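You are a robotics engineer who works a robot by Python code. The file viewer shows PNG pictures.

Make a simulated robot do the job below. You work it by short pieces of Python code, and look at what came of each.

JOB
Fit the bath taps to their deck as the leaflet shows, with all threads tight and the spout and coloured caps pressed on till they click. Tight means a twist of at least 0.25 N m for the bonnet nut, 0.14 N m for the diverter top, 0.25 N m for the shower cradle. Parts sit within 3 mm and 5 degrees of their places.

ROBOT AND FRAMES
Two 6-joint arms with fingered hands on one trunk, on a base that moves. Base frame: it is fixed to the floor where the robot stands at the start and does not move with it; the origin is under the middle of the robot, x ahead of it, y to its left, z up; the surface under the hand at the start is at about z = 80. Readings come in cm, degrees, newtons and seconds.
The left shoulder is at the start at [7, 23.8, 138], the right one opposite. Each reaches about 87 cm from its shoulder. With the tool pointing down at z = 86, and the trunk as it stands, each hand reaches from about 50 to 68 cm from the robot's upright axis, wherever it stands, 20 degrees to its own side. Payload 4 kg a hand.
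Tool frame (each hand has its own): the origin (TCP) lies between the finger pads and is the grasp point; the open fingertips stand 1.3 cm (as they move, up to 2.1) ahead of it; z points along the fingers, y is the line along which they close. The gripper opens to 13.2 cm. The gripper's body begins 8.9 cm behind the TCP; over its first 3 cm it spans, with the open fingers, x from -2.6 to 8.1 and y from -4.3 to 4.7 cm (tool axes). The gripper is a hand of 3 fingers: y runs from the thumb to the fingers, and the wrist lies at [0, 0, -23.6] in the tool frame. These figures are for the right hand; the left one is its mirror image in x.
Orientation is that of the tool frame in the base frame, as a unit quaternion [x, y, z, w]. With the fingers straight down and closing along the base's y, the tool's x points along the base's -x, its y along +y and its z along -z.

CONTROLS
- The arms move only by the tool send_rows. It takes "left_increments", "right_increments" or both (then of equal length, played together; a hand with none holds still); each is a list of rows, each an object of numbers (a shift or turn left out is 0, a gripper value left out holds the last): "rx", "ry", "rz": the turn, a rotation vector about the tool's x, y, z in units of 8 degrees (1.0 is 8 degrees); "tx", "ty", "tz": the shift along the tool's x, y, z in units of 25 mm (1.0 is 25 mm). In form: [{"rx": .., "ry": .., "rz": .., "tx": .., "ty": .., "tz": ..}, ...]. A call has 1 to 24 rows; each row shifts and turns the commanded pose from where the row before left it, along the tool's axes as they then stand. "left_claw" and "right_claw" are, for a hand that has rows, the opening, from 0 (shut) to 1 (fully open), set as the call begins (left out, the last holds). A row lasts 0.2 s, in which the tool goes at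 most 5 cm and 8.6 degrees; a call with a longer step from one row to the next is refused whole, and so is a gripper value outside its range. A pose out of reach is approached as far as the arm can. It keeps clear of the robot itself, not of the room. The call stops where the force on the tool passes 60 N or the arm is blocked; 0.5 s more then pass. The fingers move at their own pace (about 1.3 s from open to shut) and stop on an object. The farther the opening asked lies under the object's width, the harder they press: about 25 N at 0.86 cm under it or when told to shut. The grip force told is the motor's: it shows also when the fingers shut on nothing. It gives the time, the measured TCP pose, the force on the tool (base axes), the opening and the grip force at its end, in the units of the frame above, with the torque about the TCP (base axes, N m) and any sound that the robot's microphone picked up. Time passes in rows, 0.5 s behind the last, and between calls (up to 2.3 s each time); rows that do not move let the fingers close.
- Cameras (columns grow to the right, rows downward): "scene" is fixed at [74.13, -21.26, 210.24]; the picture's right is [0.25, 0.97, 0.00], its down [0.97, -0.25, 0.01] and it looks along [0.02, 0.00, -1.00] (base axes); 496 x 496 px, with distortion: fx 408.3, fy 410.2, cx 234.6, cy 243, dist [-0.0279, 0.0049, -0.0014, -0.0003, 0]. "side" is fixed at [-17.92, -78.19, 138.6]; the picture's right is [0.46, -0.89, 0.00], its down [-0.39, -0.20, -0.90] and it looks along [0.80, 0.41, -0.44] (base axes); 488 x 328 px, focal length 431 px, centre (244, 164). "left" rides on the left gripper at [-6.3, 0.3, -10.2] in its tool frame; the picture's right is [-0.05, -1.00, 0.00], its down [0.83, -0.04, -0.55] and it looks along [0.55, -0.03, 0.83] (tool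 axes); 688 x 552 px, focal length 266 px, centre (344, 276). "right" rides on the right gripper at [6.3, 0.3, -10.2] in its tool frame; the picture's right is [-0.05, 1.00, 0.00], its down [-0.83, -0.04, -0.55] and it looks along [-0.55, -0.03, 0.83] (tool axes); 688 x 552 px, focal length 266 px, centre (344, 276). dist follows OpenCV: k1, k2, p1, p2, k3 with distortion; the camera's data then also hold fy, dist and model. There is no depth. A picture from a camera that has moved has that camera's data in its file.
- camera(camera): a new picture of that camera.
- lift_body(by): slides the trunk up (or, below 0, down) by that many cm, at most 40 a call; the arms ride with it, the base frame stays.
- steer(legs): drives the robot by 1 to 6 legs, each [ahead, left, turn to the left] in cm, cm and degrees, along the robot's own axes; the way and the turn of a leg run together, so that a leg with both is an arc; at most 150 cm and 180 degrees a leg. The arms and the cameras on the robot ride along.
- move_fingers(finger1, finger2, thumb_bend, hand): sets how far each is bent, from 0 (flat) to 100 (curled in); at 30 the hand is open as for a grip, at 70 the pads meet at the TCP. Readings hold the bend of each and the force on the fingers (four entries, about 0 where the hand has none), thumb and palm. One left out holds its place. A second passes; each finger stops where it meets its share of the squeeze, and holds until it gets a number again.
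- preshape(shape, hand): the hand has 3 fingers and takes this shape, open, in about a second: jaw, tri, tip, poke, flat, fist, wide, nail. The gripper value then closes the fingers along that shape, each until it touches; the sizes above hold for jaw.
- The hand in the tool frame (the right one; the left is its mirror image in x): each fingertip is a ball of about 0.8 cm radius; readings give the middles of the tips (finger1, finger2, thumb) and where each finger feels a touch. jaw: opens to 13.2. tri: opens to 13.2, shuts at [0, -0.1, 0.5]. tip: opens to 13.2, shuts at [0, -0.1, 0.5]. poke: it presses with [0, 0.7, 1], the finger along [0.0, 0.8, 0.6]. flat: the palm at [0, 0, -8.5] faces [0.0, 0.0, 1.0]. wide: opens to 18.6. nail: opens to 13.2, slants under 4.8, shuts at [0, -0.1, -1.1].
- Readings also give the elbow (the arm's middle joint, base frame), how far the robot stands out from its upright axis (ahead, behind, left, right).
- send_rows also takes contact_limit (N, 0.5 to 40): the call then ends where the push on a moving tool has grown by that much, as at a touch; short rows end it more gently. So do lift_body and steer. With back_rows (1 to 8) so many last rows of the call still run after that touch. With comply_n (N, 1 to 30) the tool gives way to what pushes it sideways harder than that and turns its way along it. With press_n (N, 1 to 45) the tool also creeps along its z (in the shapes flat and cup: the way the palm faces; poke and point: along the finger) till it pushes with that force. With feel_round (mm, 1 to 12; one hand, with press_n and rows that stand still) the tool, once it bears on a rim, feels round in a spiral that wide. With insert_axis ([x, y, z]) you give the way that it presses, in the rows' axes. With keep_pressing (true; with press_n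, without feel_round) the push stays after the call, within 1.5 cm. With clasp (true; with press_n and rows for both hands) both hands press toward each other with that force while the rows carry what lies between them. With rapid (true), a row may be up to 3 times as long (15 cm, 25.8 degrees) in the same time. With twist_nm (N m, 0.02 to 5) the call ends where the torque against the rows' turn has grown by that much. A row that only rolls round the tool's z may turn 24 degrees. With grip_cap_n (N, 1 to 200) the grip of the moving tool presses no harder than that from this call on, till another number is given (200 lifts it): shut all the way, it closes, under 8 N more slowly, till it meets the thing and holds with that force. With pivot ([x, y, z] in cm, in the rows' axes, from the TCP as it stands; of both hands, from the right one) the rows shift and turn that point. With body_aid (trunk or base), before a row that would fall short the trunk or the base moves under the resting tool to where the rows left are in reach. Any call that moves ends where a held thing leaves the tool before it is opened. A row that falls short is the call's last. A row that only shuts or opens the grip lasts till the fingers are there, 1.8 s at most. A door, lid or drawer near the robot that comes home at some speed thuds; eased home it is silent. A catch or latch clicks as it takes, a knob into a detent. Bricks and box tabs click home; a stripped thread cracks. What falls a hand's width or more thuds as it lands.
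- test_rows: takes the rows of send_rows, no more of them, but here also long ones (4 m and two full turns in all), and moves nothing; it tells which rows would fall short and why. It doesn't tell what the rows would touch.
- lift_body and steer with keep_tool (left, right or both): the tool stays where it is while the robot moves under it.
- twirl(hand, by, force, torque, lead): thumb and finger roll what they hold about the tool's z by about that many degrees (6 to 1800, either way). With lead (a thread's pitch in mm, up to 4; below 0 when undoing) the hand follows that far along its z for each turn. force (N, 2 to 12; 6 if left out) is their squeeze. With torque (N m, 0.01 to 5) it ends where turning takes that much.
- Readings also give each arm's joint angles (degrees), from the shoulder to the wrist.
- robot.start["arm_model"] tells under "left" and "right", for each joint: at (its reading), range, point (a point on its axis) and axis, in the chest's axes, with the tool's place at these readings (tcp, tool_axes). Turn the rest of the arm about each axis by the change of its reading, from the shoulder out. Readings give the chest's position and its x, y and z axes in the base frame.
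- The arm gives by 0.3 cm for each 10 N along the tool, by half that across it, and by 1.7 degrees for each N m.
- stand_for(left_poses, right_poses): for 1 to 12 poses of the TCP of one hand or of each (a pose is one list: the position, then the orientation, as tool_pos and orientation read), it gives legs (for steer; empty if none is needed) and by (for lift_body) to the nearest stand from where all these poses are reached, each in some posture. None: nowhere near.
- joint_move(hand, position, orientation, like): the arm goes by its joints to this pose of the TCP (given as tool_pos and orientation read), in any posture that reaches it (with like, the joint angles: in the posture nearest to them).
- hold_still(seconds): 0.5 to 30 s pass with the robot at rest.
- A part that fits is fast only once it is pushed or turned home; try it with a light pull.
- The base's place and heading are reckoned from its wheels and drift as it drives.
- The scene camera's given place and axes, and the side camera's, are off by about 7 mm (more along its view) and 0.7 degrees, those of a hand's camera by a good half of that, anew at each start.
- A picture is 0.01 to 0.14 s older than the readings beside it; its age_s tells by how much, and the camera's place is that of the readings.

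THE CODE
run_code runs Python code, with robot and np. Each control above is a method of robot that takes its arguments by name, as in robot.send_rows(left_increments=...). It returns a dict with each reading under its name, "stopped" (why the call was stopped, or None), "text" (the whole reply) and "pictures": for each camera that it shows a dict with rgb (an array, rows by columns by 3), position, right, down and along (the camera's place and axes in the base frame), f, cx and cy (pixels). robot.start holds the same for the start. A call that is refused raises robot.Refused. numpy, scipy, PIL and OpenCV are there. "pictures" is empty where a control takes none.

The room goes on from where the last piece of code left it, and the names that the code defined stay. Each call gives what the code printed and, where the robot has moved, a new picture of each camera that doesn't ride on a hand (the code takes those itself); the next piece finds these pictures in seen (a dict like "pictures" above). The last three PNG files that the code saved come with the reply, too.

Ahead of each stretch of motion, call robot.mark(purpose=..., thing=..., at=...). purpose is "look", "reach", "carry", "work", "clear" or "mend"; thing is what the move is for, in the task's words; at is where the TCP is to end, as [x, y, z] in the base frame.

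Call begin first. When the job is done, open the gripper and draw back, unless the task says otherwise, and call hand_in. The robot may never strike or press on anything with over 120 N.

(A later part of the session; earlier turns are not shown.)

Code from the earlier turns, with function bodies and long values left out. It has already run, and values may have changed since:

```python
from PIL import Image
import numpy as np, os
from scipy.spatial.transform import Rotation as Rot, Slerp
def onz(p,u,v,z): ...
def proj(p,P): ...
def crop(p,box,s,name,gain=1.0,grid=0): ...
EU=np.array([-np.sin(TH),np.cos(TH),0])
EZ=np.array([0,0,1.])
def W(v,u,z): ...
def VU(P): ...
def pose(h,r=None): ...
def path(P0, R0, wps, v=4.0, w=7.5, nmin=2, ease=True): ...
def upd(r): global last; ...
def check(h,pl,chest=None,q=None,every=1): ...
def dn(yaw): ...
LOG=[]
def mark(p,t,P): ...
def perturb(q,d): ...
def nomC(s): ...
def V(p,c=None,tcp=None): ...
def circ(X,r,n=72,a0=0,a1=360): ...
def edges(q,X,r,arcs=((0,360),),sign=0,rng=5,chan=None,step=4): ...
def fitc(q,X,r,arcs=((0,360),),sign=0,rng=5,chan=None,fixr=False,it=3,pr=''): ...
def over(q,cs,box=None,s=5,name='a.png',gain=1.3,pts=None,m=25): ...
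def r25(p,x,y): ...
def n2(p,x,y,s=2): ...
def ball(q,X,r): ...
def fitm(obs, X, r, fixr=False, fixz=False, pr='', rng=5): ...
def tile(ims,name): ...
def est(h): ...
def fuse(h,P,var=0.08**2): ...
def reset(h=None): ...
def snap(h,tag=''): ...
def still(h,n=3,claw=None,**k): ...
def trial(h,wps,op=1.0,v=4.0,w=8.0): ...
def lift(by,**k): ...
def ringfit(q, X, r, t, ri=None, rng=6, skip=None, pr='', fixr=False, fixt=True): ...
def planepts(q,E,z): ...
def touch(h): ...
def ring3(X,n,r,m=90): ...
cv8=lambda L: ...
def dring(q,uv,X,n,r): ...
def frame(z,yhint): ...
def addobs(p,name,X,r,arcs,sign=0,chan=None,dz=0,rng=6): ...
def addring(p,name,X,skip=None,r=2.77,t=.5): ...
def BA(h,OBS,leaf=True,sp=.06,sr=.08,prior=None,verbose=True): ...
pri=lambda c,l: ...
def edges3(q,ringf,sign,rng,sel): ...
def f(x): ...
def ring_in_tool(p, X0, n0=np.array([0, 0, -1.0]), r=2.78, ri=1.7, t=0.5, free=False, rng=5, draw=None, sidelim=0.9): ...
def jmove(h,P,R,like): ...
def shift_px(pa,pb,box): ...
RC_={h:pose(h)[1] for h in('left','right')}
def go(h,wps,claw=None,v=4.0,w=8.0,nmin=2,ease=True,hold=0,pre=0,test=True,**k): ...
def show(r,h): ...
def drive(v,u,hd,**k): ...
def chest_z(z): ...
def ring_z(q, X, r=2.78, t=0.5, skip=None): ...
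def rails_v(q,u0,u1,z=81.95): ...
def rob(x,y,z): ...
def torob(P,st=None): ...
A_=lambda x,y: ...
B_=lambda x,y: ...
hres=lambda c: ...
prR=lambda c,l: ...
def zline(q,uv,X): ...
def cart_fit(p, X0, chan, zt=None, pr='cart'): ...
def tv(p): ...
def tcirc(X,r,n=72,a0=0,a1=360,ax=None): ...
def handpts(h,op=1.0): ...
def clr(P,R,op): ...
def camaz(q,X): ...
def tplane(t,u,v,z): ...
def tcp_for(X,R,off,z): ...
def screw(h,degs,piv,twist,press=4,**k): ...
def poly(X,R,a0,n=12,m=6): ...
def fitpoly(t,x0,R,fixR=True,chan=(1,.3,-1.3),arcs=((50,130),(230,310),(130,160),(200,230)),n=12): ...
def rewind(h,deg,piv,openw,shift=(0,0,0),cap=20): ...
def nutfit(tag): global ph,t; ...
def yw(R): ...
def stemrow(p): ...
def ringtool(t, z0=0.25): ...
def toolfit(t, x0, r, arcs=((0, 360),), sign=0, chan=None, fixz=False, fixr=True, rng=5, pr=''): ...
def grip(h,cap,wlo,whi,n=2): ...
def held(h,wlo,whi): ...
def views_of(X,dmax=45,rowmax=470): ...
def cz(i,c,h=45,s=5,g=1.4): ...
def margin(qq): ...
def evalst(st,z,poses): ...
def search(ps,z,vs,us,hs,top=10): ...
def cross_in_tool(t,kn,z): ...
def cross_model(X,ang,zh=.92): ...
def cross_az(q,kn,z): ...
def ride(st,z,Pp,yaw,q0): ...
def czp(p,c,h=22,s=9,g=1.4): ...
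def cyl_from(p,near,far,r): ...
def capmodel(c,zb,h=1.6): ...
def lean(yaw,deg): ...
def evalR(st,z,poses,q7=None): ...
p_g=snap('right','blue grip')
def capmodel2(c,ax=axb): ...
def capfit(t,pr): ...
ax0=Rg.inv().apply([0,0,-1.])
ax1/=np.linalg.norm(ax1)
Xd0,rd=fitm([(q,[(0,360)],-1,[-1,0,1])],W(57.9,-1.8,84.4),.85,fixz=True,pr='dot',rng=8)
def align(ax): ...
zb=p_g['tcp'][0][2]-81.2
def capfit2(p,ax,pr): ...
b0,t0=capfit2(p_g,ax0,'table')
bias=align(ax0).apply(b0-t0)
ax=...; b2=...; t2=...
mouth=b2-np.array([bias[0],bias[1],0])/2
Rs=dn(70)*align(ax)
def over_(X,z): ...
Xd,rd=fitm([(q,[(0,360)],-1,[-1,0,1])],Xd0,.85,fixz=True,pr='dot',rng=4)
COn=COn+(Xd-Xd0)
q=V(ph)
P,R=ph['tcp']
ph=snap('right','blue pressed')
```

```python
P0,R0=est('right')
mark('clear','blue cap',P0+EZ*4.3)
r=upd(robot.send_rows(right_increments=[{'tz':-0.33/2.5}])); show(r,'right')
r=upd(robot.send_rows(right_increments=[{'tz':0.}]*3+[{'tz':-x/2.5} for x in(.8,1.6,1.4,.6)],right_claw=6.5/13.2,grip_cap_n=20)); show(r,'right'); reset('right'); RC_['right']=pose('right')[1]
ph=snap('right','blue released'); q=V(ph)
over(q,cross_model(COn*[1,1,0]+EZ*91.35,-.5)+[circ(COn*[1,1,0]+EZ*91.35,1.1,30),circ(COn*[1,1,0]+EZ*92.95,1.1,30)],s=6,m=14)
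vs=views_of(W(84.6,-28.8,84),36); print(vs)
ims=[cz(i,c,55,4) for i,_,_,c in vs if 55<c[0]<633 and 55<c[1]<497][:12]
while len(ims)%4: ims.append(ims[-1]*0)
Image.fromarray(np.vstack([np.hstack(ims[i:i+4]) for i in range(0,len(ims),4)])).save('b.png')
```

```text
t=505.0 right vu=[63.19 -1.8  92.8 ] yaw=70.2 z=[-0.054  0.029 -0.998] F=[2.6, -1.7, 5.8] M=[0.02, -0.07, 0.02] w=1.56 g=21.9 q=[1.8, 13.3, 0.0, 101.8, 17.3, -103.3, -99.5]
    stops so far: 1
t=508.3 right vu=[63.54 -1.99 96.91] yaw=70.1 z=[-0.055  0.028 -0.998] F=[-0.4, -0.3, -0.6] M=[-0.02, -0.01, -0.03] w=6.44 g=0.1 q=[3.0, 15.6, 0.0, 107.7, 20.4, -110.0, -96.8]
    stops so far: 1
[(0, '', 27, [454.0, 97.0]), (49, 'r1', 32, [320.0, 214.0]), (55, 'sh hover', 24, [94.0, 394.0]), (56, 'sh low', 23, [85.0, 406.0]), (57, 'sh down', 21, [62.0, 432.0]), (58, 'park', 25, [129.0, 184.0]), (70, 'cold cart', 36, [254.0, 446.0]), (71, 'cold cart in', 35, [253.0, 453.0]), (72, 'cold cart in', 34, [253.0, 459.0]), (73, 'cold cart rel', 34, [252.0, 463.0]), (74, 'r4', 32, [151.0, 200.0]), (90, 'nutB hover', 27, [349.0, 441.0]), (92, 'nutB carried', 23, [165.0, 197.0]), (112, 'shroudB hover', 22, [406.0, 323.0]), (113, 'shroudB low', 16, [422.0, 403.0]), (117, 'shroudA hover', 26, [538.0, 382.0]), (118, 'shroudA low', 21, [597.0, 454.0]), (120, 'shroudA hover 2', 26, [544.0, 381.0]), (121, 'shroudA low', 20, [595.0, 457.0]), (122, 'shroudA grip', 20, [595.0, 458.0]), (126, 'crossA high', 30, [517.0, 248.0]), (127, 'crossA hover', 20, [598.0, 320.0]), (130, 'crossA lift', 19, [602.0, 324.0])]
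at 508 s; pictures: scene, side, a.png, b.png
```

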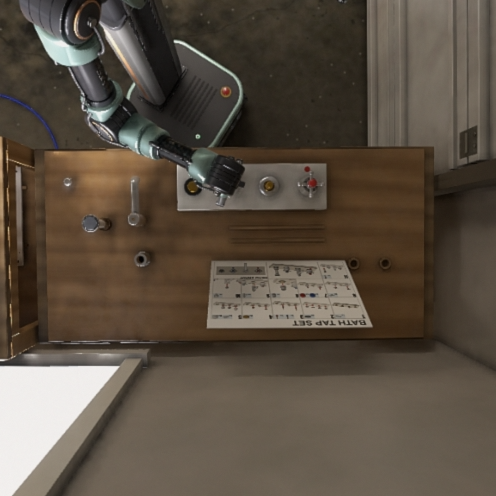

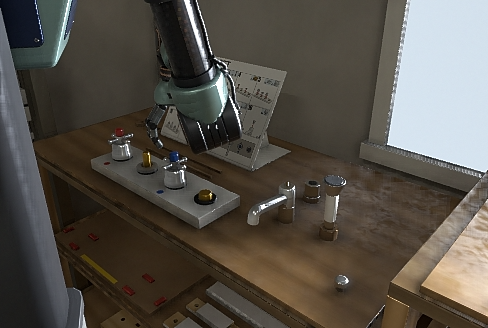

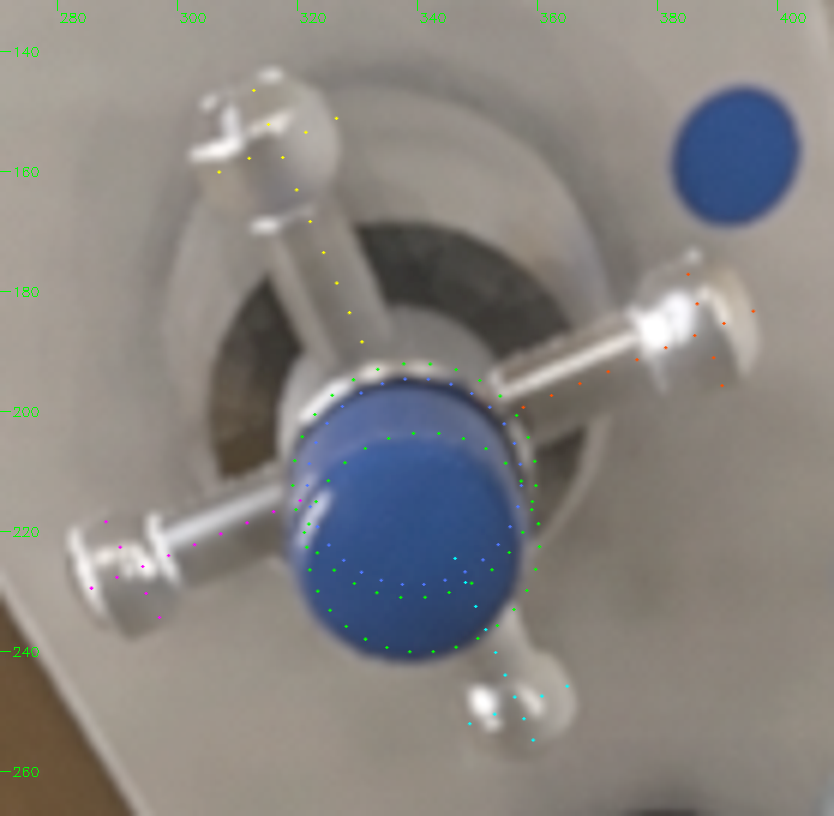

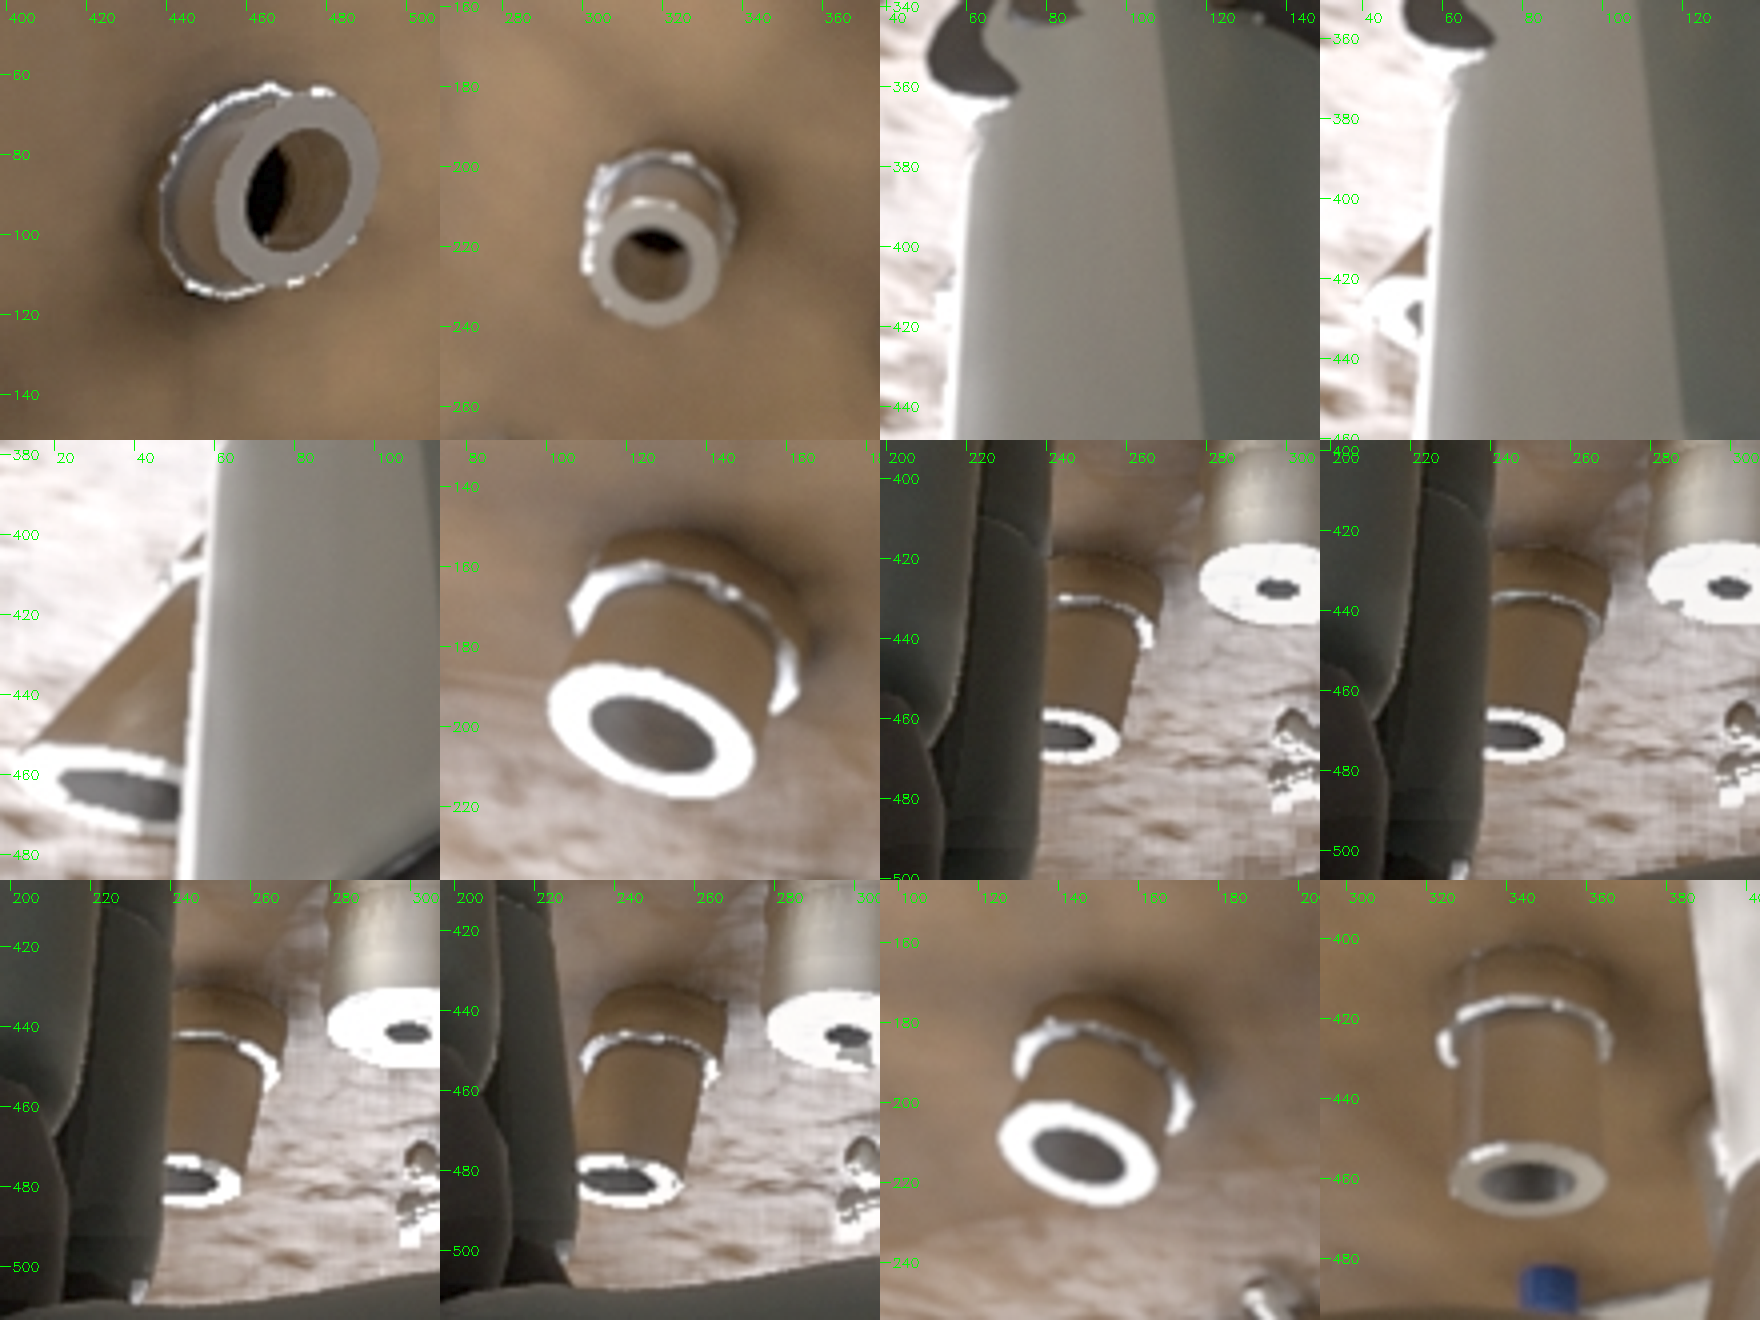

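```python
CR=W(84.5,-28.9,86.6); SHn=W(63.1,-13.1,86.3)
for st in [(16.1,-21.6,56.9),(16.1,-21.6,50),(16.1,-21.6,45),(16.1,-21.6,40),(16.1,-21.6,35)]:
    y=st[2]+60
    print(st); print('  pick',evalR(st,143.3,[(W(75,-17,95),dn(70)),(CR+EZ*4,dn(70)),(CR-EZ*2,dn(70)),(W(78,-20,91),dn(85))]))
    print('  post',evalR(st,143.3,[(SHn+EZ*5,dn(y)),(SHn+EZ*2,dn(y))]))
```

```text
(16.1, -21.6, 56.9)
  pick (np.float64(11.4), [[-15.0, 54.0, 0.0, 102.0, 53.0, -82.0, -93.0], [-21.0, 64.0, 0.0, 77.0, 69.0, -64.0, -116.0], [-11.0, 51.0, 0.0, 65.0, 58.0, -65.0, -125.0], [-15.0, 53.0, 0.0, 92.0, 53.0, -76.0, -117.0]])
  post (np.float64(21.9), [[-18.0, 29.0, 0.0, 113.0, 28.0, -93.0, -139.0], [-17.0, 26.0, 0.0, 108.0, 25.0, -89.0, -142.0]])
(16.1, -21.6, 50)
  pick (np.float64(19.1), [[-1.0, 37.0, 0.0, 98.0, 37.0, -96.0, -105.0], [-2.0, 50.0, 0.0, 74.0, 52.0, -78.0, -122.0], [3.0, 42.0, 0.0, 61.0, 45.0, -72.0, -130.0], [-1.0, 39.0, 0.0, 88.0, 39.0, -88.0, -126.0]])
  post (np.float64(15.4), [[-9.0, 16.0, 0.0, 109.0, 16.0, -100.0, -145.0], [-9.0, 14.0, 0.0, 104.0, 14.0, -95.0, -147.0]])
(16.1, -21.6, 45)
  pick (np.float64(14.2), [[7.0, 27.0, 0.0, 94.0, 27.0, -101.0, -113.0], [8.0, 41.0, 0.0, 71.0, 41.0, -84.0, -127.0], [12.0, 35.0, 0.0, 57.0, 36.0, -76.0, -134.0], [7.0, 30.0, 0.0, 84.0, 29.0, -92.0, -133.0]])
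  post (np.float64(13.4), [[-4.0, 7.0, 0.0, 106.0, 8.0, -102.0, -148.0], [-4.0, 7.0, 0.0, 101.0, 7.0, -96.0, -149.0]])
(16.1, -21.6, 40)
  pick (np.float64(12.0), [[13.0, 18.0, 0.0, 90.0, 18.0, -103.0, -120.0], [16.0, 33.0, 0.0, 67.0, 32.0, -87.0, -132.0], [20.0, 29.0, 0.0, 52.0, 28.0, -77.0, -138.0], [14.0, 21.0, 0.0, 80.0, 21.0, -94.0, -139.0]])
  post (np.float64(7.8), [[-0.0, -0.0, 0.0, 102.0, -0.0, -102.0, -150.0], [-0.0, -0.0, 0.0, 97.0, -0.0, -97.0, -150.0]])
(16.1, -21.6, 35)
  pick (np.float64(11.7), [[18.0, 10.0, 0.0, 85.0, 9.0, -103.0, -126.0], [24.0, 26.0, 0.0, 62.0, 23.0, -88.0, -137.0], [27.0, 22.0, 0.0, 46.0, 20.0, -76.0, -141.0], [19.0, 14.0, 0.0, 75.0, 13.0, -95.0, -144.0]])
  post (np.float64(0.9), [[3.0, -7.0, 0.0, 98.0, -7.0, -101.0, -151.0], [3.0, -6.0, 0.0, 93.0, -6.0, -96.0, -150.0]])
at 508 s; pictures: none, as the robot has not moved
```

```python
Rc=dn(78); mark('reach','shower cradle',CR-EZ*2)
wps=[(W(69,-7,96.5),dn(72)),(W(81,-23,92.5),dn(76)),(W(84.3,-28.5,91),Rc),(W(84.5,-28.9,89.6),Rc)]
pl=path(*est('right'),wps); check('right',pl,every=2)
r=go('right',wps,claw=5.8/13.2)
ph=snap('right','cradle hover'); q=V(ph); print(VU(ph['tcp'][0]))
crop(ph,(260,140,420,300),6,'a.png',1.3,20); Image.fromarray(ph['rgb']).save('b.png')
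```

```text
0 [ 62.  -19.4  96.9] [   3.   19.    0.  106.   23. -109.  -97.] err 0.0 elb [ 41. -42. 113.] wr [ 63. -20. 120.]
2 [ 65.7 -25.6  96.3] [  -1.   32.    0.  105.   33. -102.  -97.] err 0.0 elb [ 44. -49. 116.] wr [ 66. -26. 120.]
4 [ 68.6 -32.   95.1] [ -7.  46.   0. 100.  46. -90. -99.] err 0.0 elb [ 47. -55. 121.] wr [ 69. -32. 119.]
6 [ 71.1 -38.6  93.5] [ -14.   56.    0.   94.   56.  -78. -105.] err 0.0 elb [ 48. -59. 125.] wr [ 71. -39. 117.]
8 [ 73.4 -45.3  92.1] [ -20.   63.    0.   85.   65.  -68. -115.] err 0.0 elb [ 49. -60. 129.] wr [ 73. -45. 116.]
10 [ 74.5 -49.3  89.6] [ -19.   61.    0.   75.   67.  -65. -125.] err 0.0 elb [ 48. -60. 128.] wr [ 74. -49. 113.]
t=511.5 right vu=[ 84.47 -28.67  89.58] yaw=78.0 z=[-0.     0.003 -1.   ] F=[0.0, -0.4, 0.2] M=[-0.03, 0.02, 0.0] w=5.72 g=0.1 q=[-20.0, 62.0, 0.0, 76.6, 67.2, -64.1, -124.1]
    stops so far: 1
   rows 11 err [-0.03  0.23 -0.02] [ 0.16 -0.04 -0.03]
[ 84.498 -28.693  89.548]
at 512 s; pictures: scene, side, a.png, b.png
```

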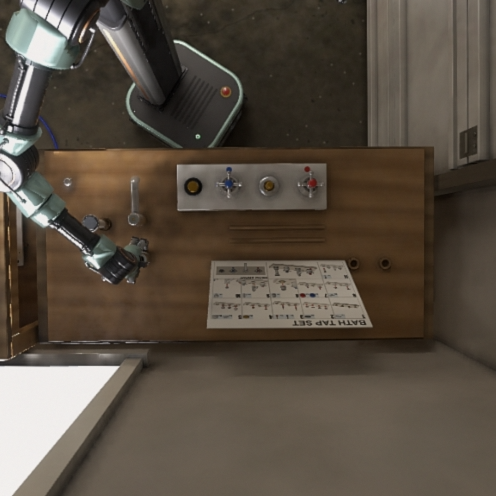

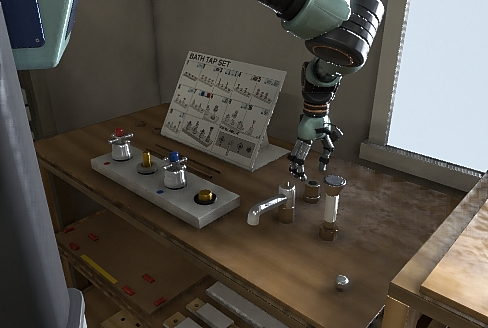

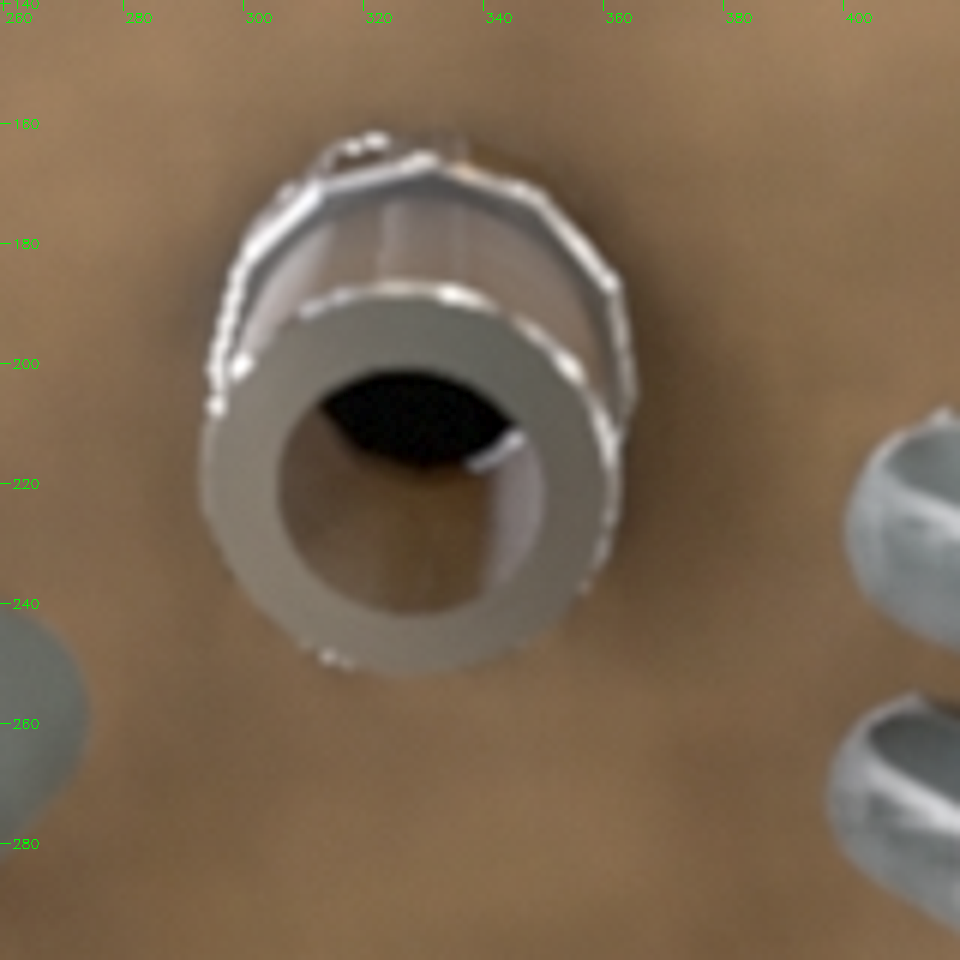

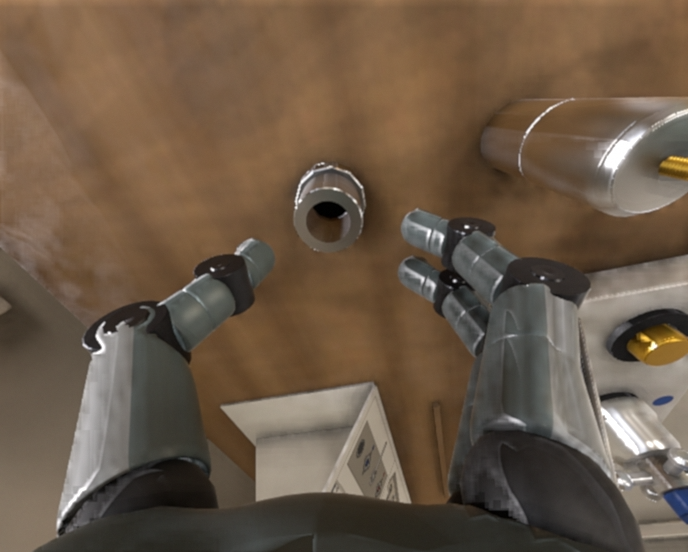

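```python
p=LOG[90]; qq=V(p); B=onz(qq,345,402,81.2); d=(B-qq['position'])*[1,1,0]; d/=np.linalg.norm(d); C=B+d*2.2
print('ledge z',zline(qq,(345,415.5),B)[2].round(2),'top z',zline(qq,(347,461),C)[2].round(2))
a=camaz(q,CR)
for z in (86.0,86.3,86.6):
    Xi,ri=fitm([(q,[(0,360)],1,[0,1,0.5])],onz(q,328,221.5,z),1.15,fixz=True,pr='bore',rng=3); Xo,ro=fitm([(q,[(a+60,a+300)],-1,[-.5,.5,1])],Xi,1.8,fixz=True,pr='outer',rng=3)
for z in (82.7,83.0,83.3): Xl,rl=fitm([(q,[(a-95,a+95)],-1)],onz(q,330,199,z),2.2,fixz=True,pr='ledge',rng=3)
print('base near',VU(onz(q,329,160.5,81.2)))
```

```text
ledge z 82.65 top z 85.9
bore vu [ 85.   -29.14  86.  ] r 1.191 inl 68 / 72 rms 0.006
outer vu [ 84.95 -29.21  86.  ] r 1.916 inl 59 / 59 rms 0.027
bore vu [ 84.95 -29.26  86.3 ] r 1.165 inl 68 / 72 rms 0.006
outer vu [ 84.9  -29.32  86.3 ] r 1.874 inl 59 / 59 rms 0.026
bore vu [ 84.9  -29.37  86.6 ] r 1.138 inl 68 / 72 rms 0.006
outer vu [ 84.85 -29.44  86.6 ] r 1.832 inl 59 / 59 rms 0.026
ledge vu [ 85.   -29.08  82.7 ] r 2.301 inl 47 / 47 rms 0.026
ledge vu [ 84.96 -29.17  83.  ] r 2.261 inl 47 / 47 rms 0.025
ledge vu [ 84.91 -29.28  83.3 ] r 2.212 inl 45 / 45 rms 0.025
base near [ 84.469 -31.357  81.2  ]
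at 512 s; pictures: none, as the robot has not moved
```

```python
CR=W(84.98,-29.14,85.95); cro=np.array([0,.15,0])
r=go('right',[(tcp_for(CR,Rc,cro,87.3),Rc),(tcp_for(CR,Rc,cro,84.45),Rc)],v=1.5)
ph=snap('right','cradle low'); t=tv(ph); P,R=ph['tcp']; zt_=P[2]-85.95
xi=toolfit(t,[0,.15,zt_],1.19,sign=1,chan=[0,1,.5],fixz=True,fixr=False,pr='bore',rng=7)
A=crop(ph,(250,170,430,340),4,None,1.3,20)
assert abs(xi[0])<.35 and abs(xi[1]-.15)<.4
r=grip('right',20,2.6,3.8,n=3)
p_g=snap('right','cradle grip'); t=tv(p_g); xi=toolfit(t,xi[:3],1.19,sign=1,chan=[0,1,.5],fixz=True,fixr=False,pr='bore',rng=7)
tile([A,crop(p_g,(250,170,430,340),4,None,1.3,20)],'a.png')
```

```text
t=513.0 right vu=[ 85.06 -29.16  84.51] yaw=78.0 z=[-0.001  0.001 -1.   ] F=[0.3, 0.0, -0.7] M=[-0.01, 0.01, -0.06] w=5.72 g=0.1 q=[-10.6, 51.9, 0.0, 64.2, 59.0, -64.4, -133.3]
    stops so far: 1
   rows 5 err [-0.06  0.01  0.06] [ 0.1   0.06 -0.03]
bore tool [ 0.15  0.12 -1.49  1.2 ] n 58 med 0.0
t=515.3 right vu=[ 85.07 -29.25  84.57] yaw=78.0 z=[-0.002  0.004 -1.   ] F=[1.2, -0.6, -0.7] M=[0.02, 0.03, -0.01] w=3.01 g=16.9 q=[-10.5, 51.8, 0.0, 64.0, 59.0, -64.4, -133.4]
    stops so far: 1
   tips [[1.23, 2.15, 0.5], [-1.24, 2.37, 0.47], [-0.01, -2.27, 0.4]] ff [7.1, 7.4, 0.0, 0.1, 14.5, 0.0]
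    ['right_touch: [[0.87, 1.64, 0.49], [-1.0, 1.79, 0.47], [-0.07, -1.68, 0.46]]']
bore tool [ 0.01  0.12 -1.49  1.2 ] n 56 med 0.002
at 515 s; pictures: scene, side, a.png
```

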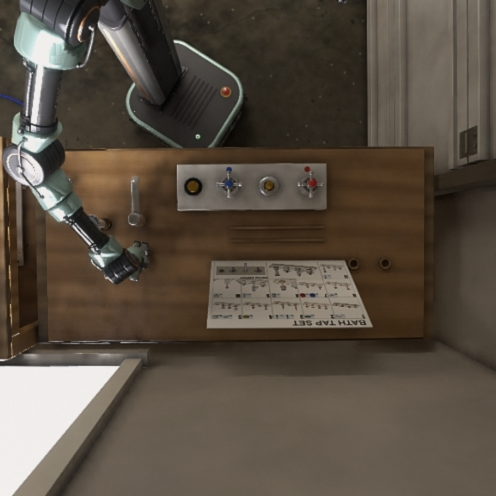

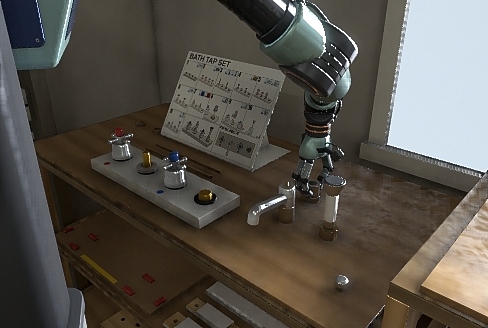

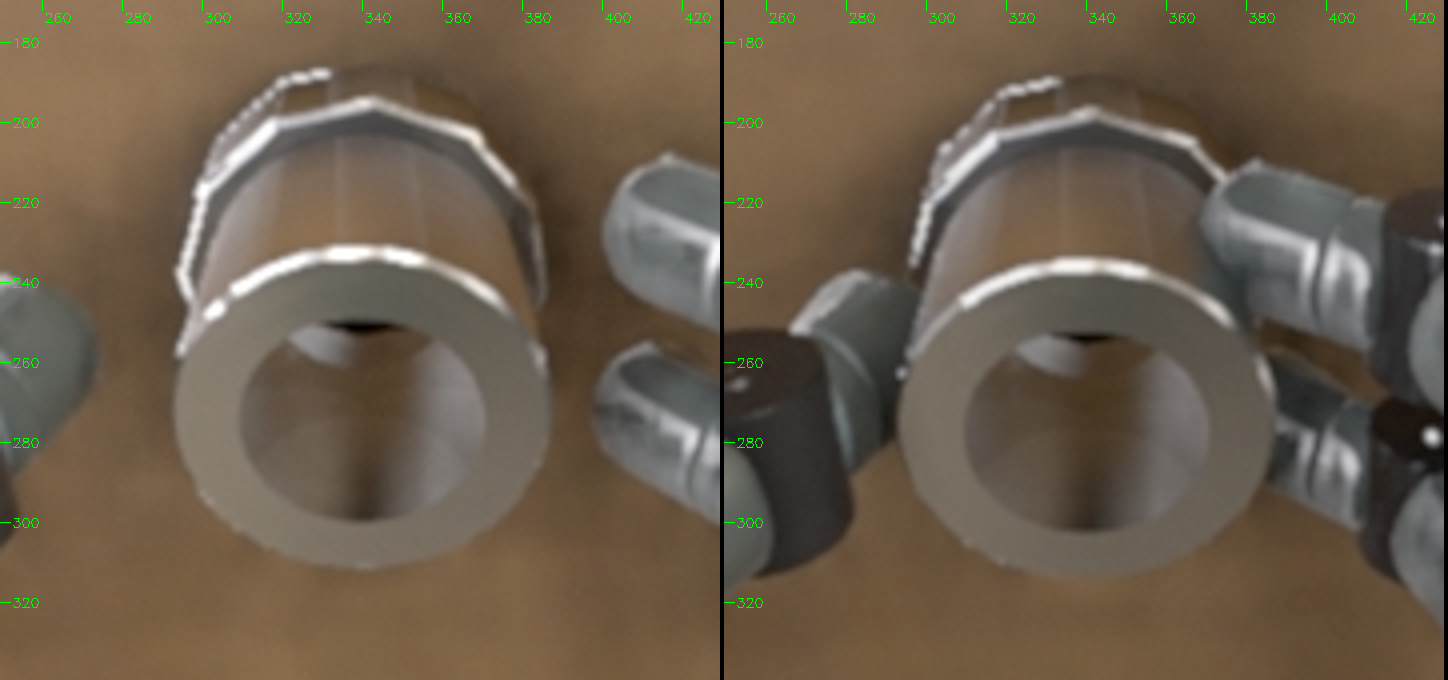

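```python
vs=[v_ for v_ in views_of(SHn,30) if v_[0]>=len(LOG)-12]; print(vs)
ims=[]
for i,tag,_,c in vs:
    qq=V(LOG[i]); a=camaz(qq,SHn)
    try:
        Xp,rp=fitm([(qq,[(a+80,a+280)],-1,[1,.3,-1.3])],SHn,1.6,fixz=True,pr=tag+' post',rng=8)
        Xw,rw=ringfit(qq,Xp*[1,1,0]+EZ*84.9,2.75,.5,pr='   washer',skip=[(a+180,30)])
        ims.append(over(qq,[circ(Xp,rp,30),circ(Xw,rw,30),circ(Xp*[1,1,0]+EZ*84.9,1.6,30)],s=4,name=None,m=8))
    except Exception as e: print(tag,e)
tile(ims[:4],'a.png')
```

```text
[]
Traceback (most recent call last):
  File "code202", line 10, in <module>
    tile(ims[:4],'a.png')
    ~~~~^^^^^^^^^^^^^^^^^
  File "code15", line 18, in tile
    H=max(i.shape[0] for i in ims); Image.fromarray(np.hstack([np.pad(i,((0,H-i.shape[0]),(0,4),(0,0))) for i in ims])).save(name)
ValueError: max() iterable argument is empty
at 515 s; pictures: none, as the robot has not moved
```

```python
ims=[]
for i,tag,_,c in views_of(SHn,26,450)[-14:]:
    print(i,tag,c)
for i in [k for k,p in enumerate(LOG) if p['tag'] in('crossB near cold','nutA on post','nutB carried','cradle hover','shroudB hover','park')]:
    qq=V(LOG[i]); a=camaz(qq,SHn); c=proj(qq,np.array([SHn]))[0]; print(LOG[i]['tag'],c.round())
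    if not(0<c[0]<688 and 0<c[1]<500): continue
    ims.append(over(qq,[circ(SHn,1.6,30),circ(SHn*[1,1,0]+EZ*84.9,2.75,30),circ(SHn*[1,1,0]+EZ*84.9,1.6,30)],s=4,name=None,m=14))
tile(ims[:5],'a.png')
```

```text
70 cold cart [209.0, 302.0]
71 cold cart in [205.0, 307.0]
72 cold cart in [203.0, 316.0]
73 cold cart rel [200.0, 321.0]
75 nutA pre [273.0, 378.0]
81 nutA screwed [570.0, 30.0]
88 scr [412.0, 373.0]
89 snug [425.0, 369.0]
114 shroudB near cold [284.0, 266.0]
115 shroudB down [272.0, 387.0]
116 shroudB released [257.0, 284.0]
139 crossB above stem [183.0, 58.0]
140 crossB down [135.0, 50.0]
141 crossB released [194.0, 62.0]
park [388. -54.]
nutA on post [ 385. -120.]
nutB carried [416. 320.]
shroudB hover [ -9. 211.]
crossB near cold [177.   6.]
cradle hover [668. 349.]
at 515 s; pictures: a.png
```

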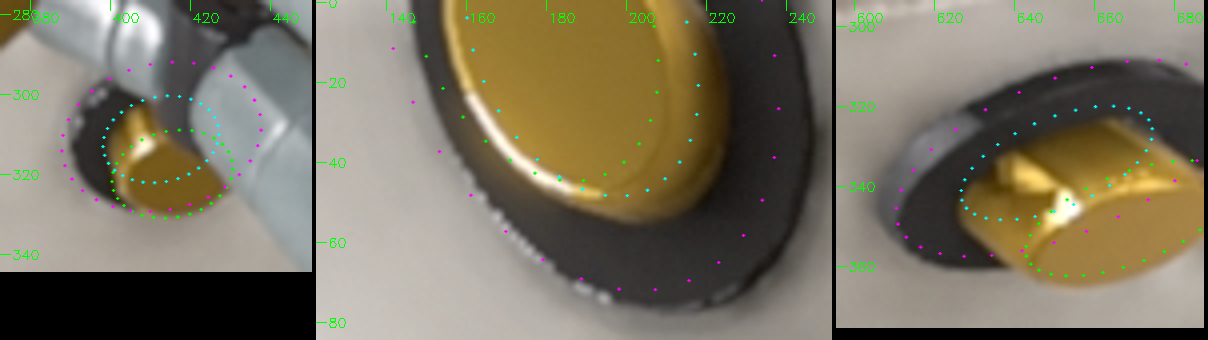

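```python
ims=[]
for i in (141,139):
    qq=V(LOG[i]); a=camaz(qq,SHn)
    Xp,rp=fitm([(qq,[(a+60,a+300)],-1,[1,.3,-1.3])],W(62.85,-12.9,84.9),1.6,fixz=True,pr='post foot',rng=6)
    Xt_,rt_=fitm([(qq,[(0,360)],0)],W(62.85,-12.9,86.3),1.45,fixz=True,pr='post top',rng=4)
    Xw,rw=ringfit(qq,Xp*[1,1,0]+EZ*84.9,2.75,.5,pr='   washer')
    Xd_,_=fitm([(qq,[(0,360)],-1,[-1,0,1])],W(57.85,-1.7,84.4),.85,fixz=True,pr='dot',rng=6)
    ims.append(over(qq,[circ(Xp,rp,30),circ(Xw,rw,30),circ(Xt_,rt_,30)],s=5,name=None,m=8))
qq=V([p for p in LOG if p['tag']=='blue released'][0]); Xd_,_=fitm([(qq,[(0,360)],-1,[-1,0,1])],W(57.9,-1.85,84.4),.85,fixz=True,pr='dot now',rng=6)
tile(ims,'a.png')
```

```text
post foot vu [ 63.17 -12.92  84.9 ] r 1.659 inl 35 / 47 rms 0.038
post top vu [ 63.05 -12.7   86.3 ] r 1.441 inl 67 / 77 rms 0.03
   washer vu [ 62.9  -12.61  84.9 ] r 2.753 inl 82 / 84 rms 0.02
dot vu [57.82 -1.65 84.4 ] r 0.856 inl 90 / 90 rms 0.004
post foot vu [ 63.2  -13.24  84.9 ] r 1.538 inl 48 / 53 rms 0.024
post top vu [ 63.05 -12.73  86.3 ] r 1.435 inl 82 / 83 rms 0.032
   washer vu [ 62.89 -12.67  84.9 ] r 2.75 inl 77 / 77 rms 0.024
dot vu [57.81 -1.7  84.4 ] r 0.858 inl 90 / 90 rms 0.004
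dot now vu [58.06 -1.84 84.4 ] r 0.846 inl 90 / 90 rms 0.004
at 515 s; pictures: a.png
```

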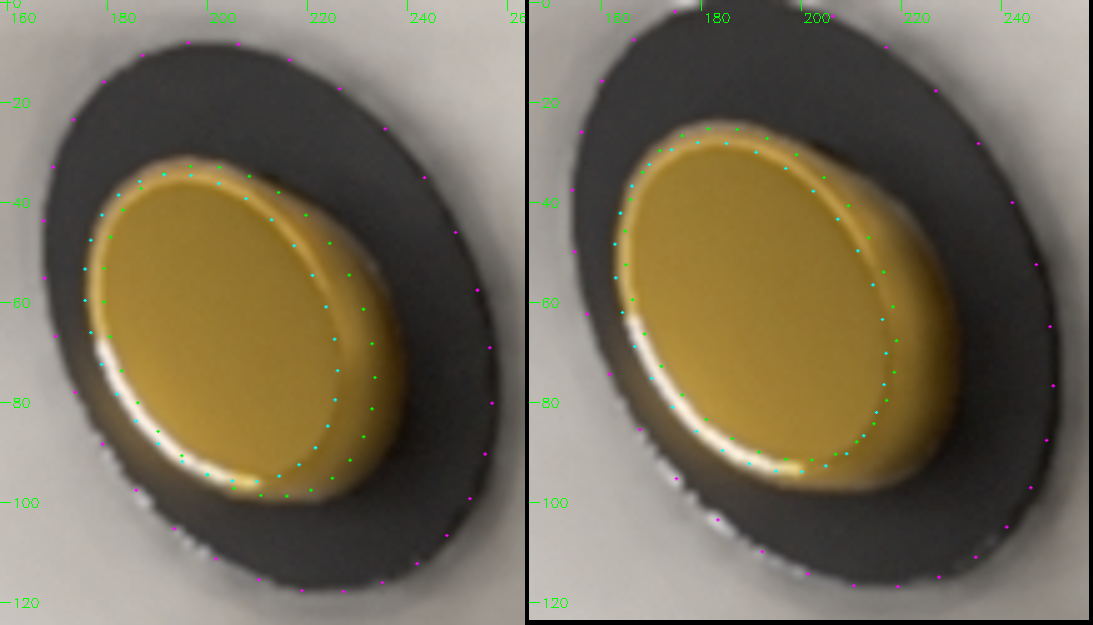

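```python
SHn=W(63.16,-12.86,86.4); Rs=dn(138); cro=np.array([0.01,.12,0])
mark('carry','shower cradle',SHn+EZ*2.5)
P0,R0=est('right')
wps=[(P0+EZ*3.5+EU*.3,R0),(W(80,-21,90.7),dn(92)),(W(69,-14.5,91.8),dn(122)),(tcp_for(SHn,Rs,cro,91.5),Rs),(tcp_for(SHn,Rs,cro,90.5),Rs)]
check('right',path(P0,R0,wps,3.5),every=2)
r=go('right',wps,v=3.5); held('right',2.6,3.8)
ph=snap('right','cradle over post'); q=V(ph); t=tv(ph); P,R=ph['tcp']
xi=toolfit(t,xi[:3],1.19,sign=0,fixz=True,fixr=False,pr='bore',rng=4)
a=camaz(q,SHn); Xw,rw=fitm([(q,[(a-60,a+60)],1)],SHn*[1,1,0]+EZ*84.4,2.75,fixz=True,fixr=True,pr='washer',rng=5)
A=over(q,[circ(Xw,rw,40),circ(SHn*[1,1,0]+EZ*84.9,1.6,30)],s=4,box=(250,140,430,340),name=None); tile([A,crop(p_g,(250,140,430,340),4,None,1.3,20)],'a.png')
```

```text
0 [ 75.  -49.6  86.1] [ -12.   54.    0.   67.   61.  -65. -132.] err 0.0 elb [ 48. -58. 124.] wr [ 75. -50. 110.]
2 [ 74.  -45.5  89.8] [ -16.   58.    0.   80.   61.  -69. -128.] err 0.0 elb [ 48. -59. 126.] wr [ 74. -45. 113.]
4 [ 71.6 -39.6  90.9] [ -13.   53.    0.   89.   53.  -76. -129.] err 0.0 elb [ 47. -58. 124.] wr [ 72. -40. 114.]
6 [ 67.5 -35.   91.5] [ -14.   48.    0.   99.   46.  -82. -135.] err 0.0 elb [ 46. -57. 122.] wr [ 68. -35. 115.]
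8 [ 62.8 -31.3  91.8] [ -15.   40.    0.  107.   38.  -88. -145.] err 0.0 elb [ 43. -55. 119.] wr [ 63. -31. 115.]
10 [ 58.  -28.4  91.6] [ -17.   30.    0.  113.   29.  -94. -158.] err 0.0 elb [ 38. -53. 116.] wr [ 58. -28. 115.]
11 [ 58.  -28.3  90.5] [ -17.   28.    0.  112.   27.  -92. -161.] err 0.0 elb [ 38. -53. 115.] wr [ 58. -28. 114.]
t=518.2 right vu=[ 63.34 -12.94  90.91] yaw=-222.0 z=[ 0.    -0.008 -1.   ] F=[-0.7, -0.1, -2.5] M=[0.02, -0.01, 0.02] w=2.94 g=19.8 q=[-17.2, 29.2, 0.0, 112.7, 27.6, -93.0, -160.1]
    stops so far: 1
   rows 12 err [ 0.11 -0.18  0.41] [-0.46  0.12  0.01]
bore tool [-0.01  0.15 -1.49  1.2 ] n 83 med 0.001
washer vu [ 62.88 -12.96  84.4 ] r 2.75 inl 27 / 29 rms 0.029
at 518 s; pictures: scene, side, a.png
```

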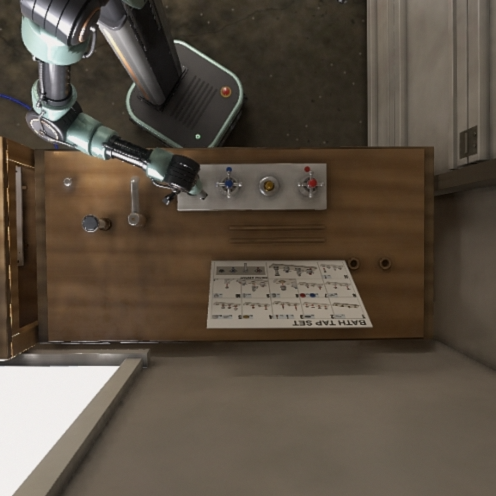

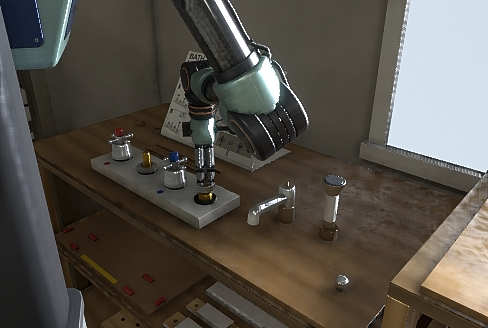

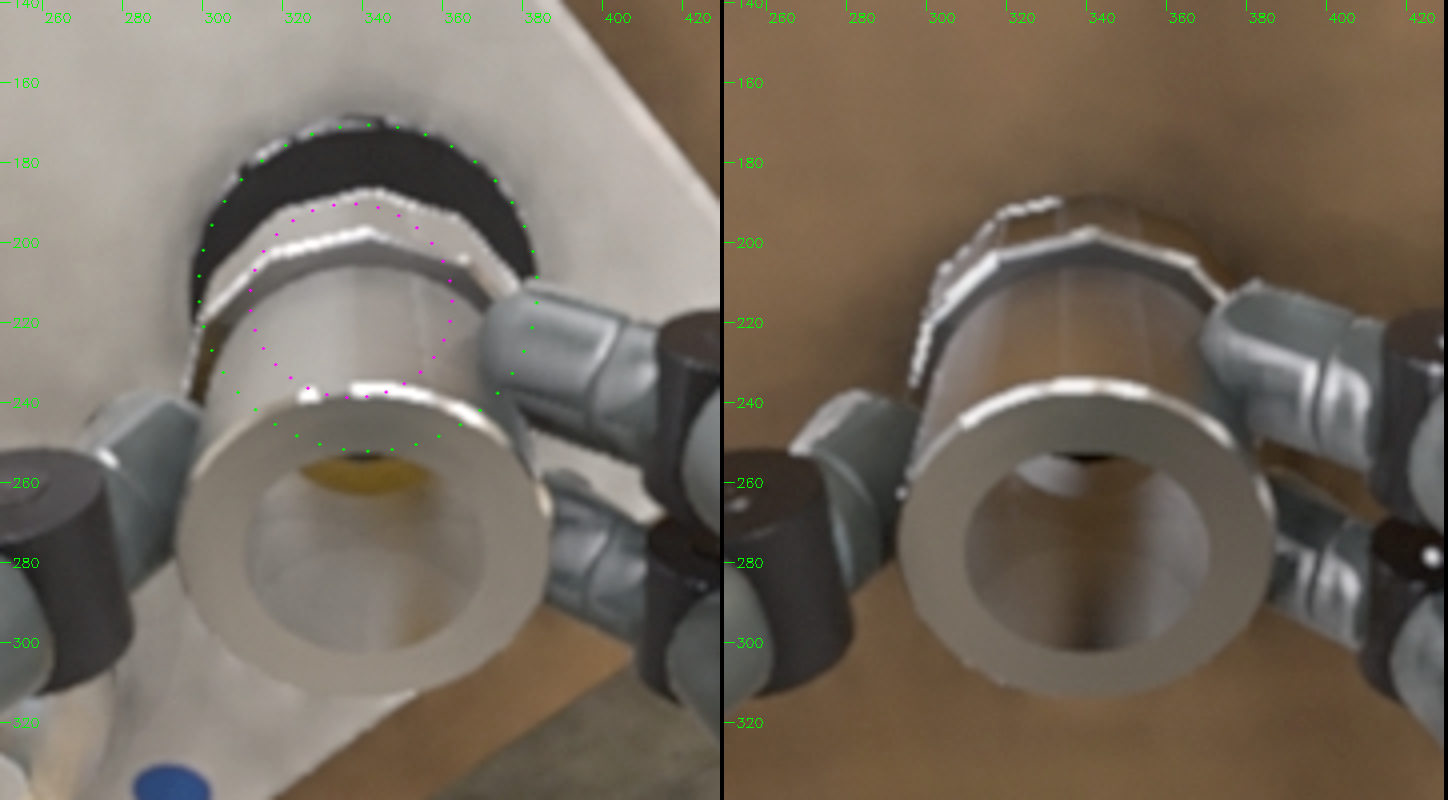

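```python
Xw,rw=fitm([(q,[(a-70,a+70)],1)],SHn*[1,1,0]+EZ*84.85,2.72,fixz=True,fixr=True,pr='washer top',rng=4)
print('washer foot',VU(onz(q,341.5,168,84.4)-2.75*(onz(q,341.5,168,84.4)-SHn)*[1,1,0]/np.linalg.norm((onz(q,341.5,168,84.4)-SHn)[:2])))
Xd_,_=fitm([(q,[(0,360)],-1,[-1,0,1])],W(58,-1.85,84.4),.85,fixz=True,pr='dot',rng=6)
print('tcp',VU(P),'mouth',VU(P+R.apply([0.02,.14,3.27])))
crop(ph,(280,150,400,230),8,'a.png',1.3,10)
```

```text
washer top vu [ 62.99 -13.03  84.85] r 2.72 inl 33 / 34 rms 0.032
washer foot [ 63.185 -12.89   84.4  ]
dot vu [57.93 -1.91 84.4 ] r 0.827 inl 90 / 90 rms 0.005
tcp [ 63.249 -13.051  90.827] mouth [ 63.17  -13.195  87.558]
at 518 s; pictures: a.png
```

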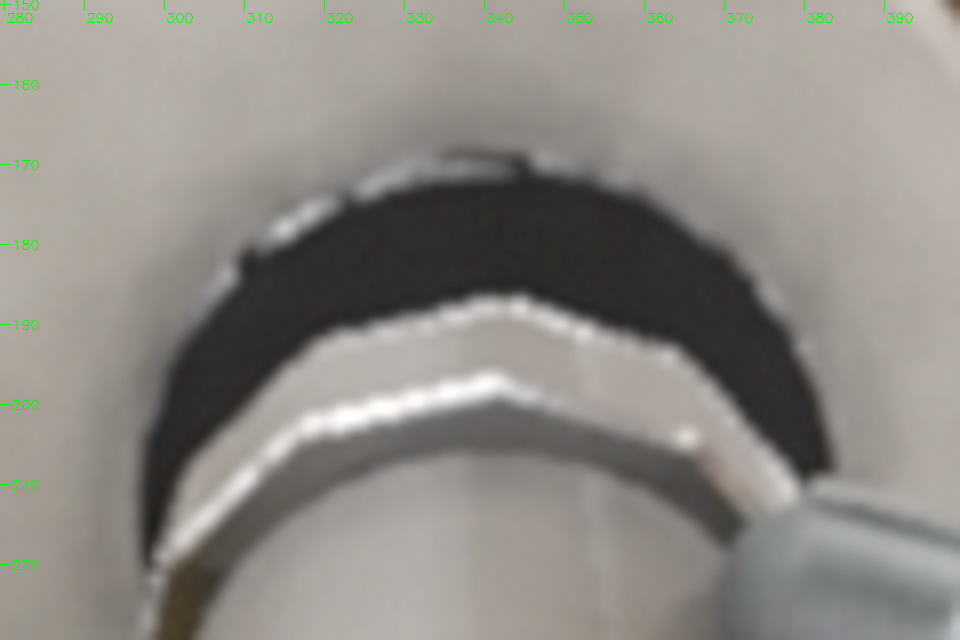

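```python
SHn=W(63.1,-13.0,86.4); cro=np.array([0.08,.14,0])
r=go('right',[(tcp_for(SHn,Rs,cro,90.2),Rs),(tcp_for(SHn,Rs,cro,88.2),Rs)],v=.22,contact_limit=4,ease=False)
ph=snap('right','cradle on post'); q=V(ph); t=tv(ph); P,R=ph['tcp']
xi=toolfit(t,xi[:3],1.19,sign=0,fixz=True,fixr=False,pr='bore',rng=4)
Xw,rw=fitm([(q,[(a-70,a+70)],1)],SHn*[1,1,0]+EZ*84.85,2.72,fixz=True,fixr=True,pr='washer top',rng=4); print('mouth',VU(P+R.apply([0.08,.14,3.27])))
crop(ph,(250,140,430,340),4,'a.png',1.3,20)
```

```text
t=520.8 right vu=[ 63.19 -12.78  88.85] yaw=-222.1 z=[-0.002 -0.008 -1.   ] F=[1.4, 0.4, -2.3] M=[0.0, 0.02, -0.04] w=2.94 g=19.7 q=[-16.7, 26.5, 0.0, 109.2, 25.1, -90.8, -162.4]
    stops so far: 1 | stopped in row 10 (right hand): the force on the tool changed by as much as was asked; the commanded pose now lies on the row's line, as far along as the tool got
   rows 13 err [0.05 0.06 0.65] [-0.4   0.22 -0.09]
bore tool [ 0.02  0.13 -1.49  1.2 ] n 90 med 0.0
washer top vu [ 62.95 -12.89  84.85] r 2.72 inl 34 / 35 rms 0.032
mouth [ 63.146 -12.953  85.584]
at 521 s; pictures: scene, side, a.png
```

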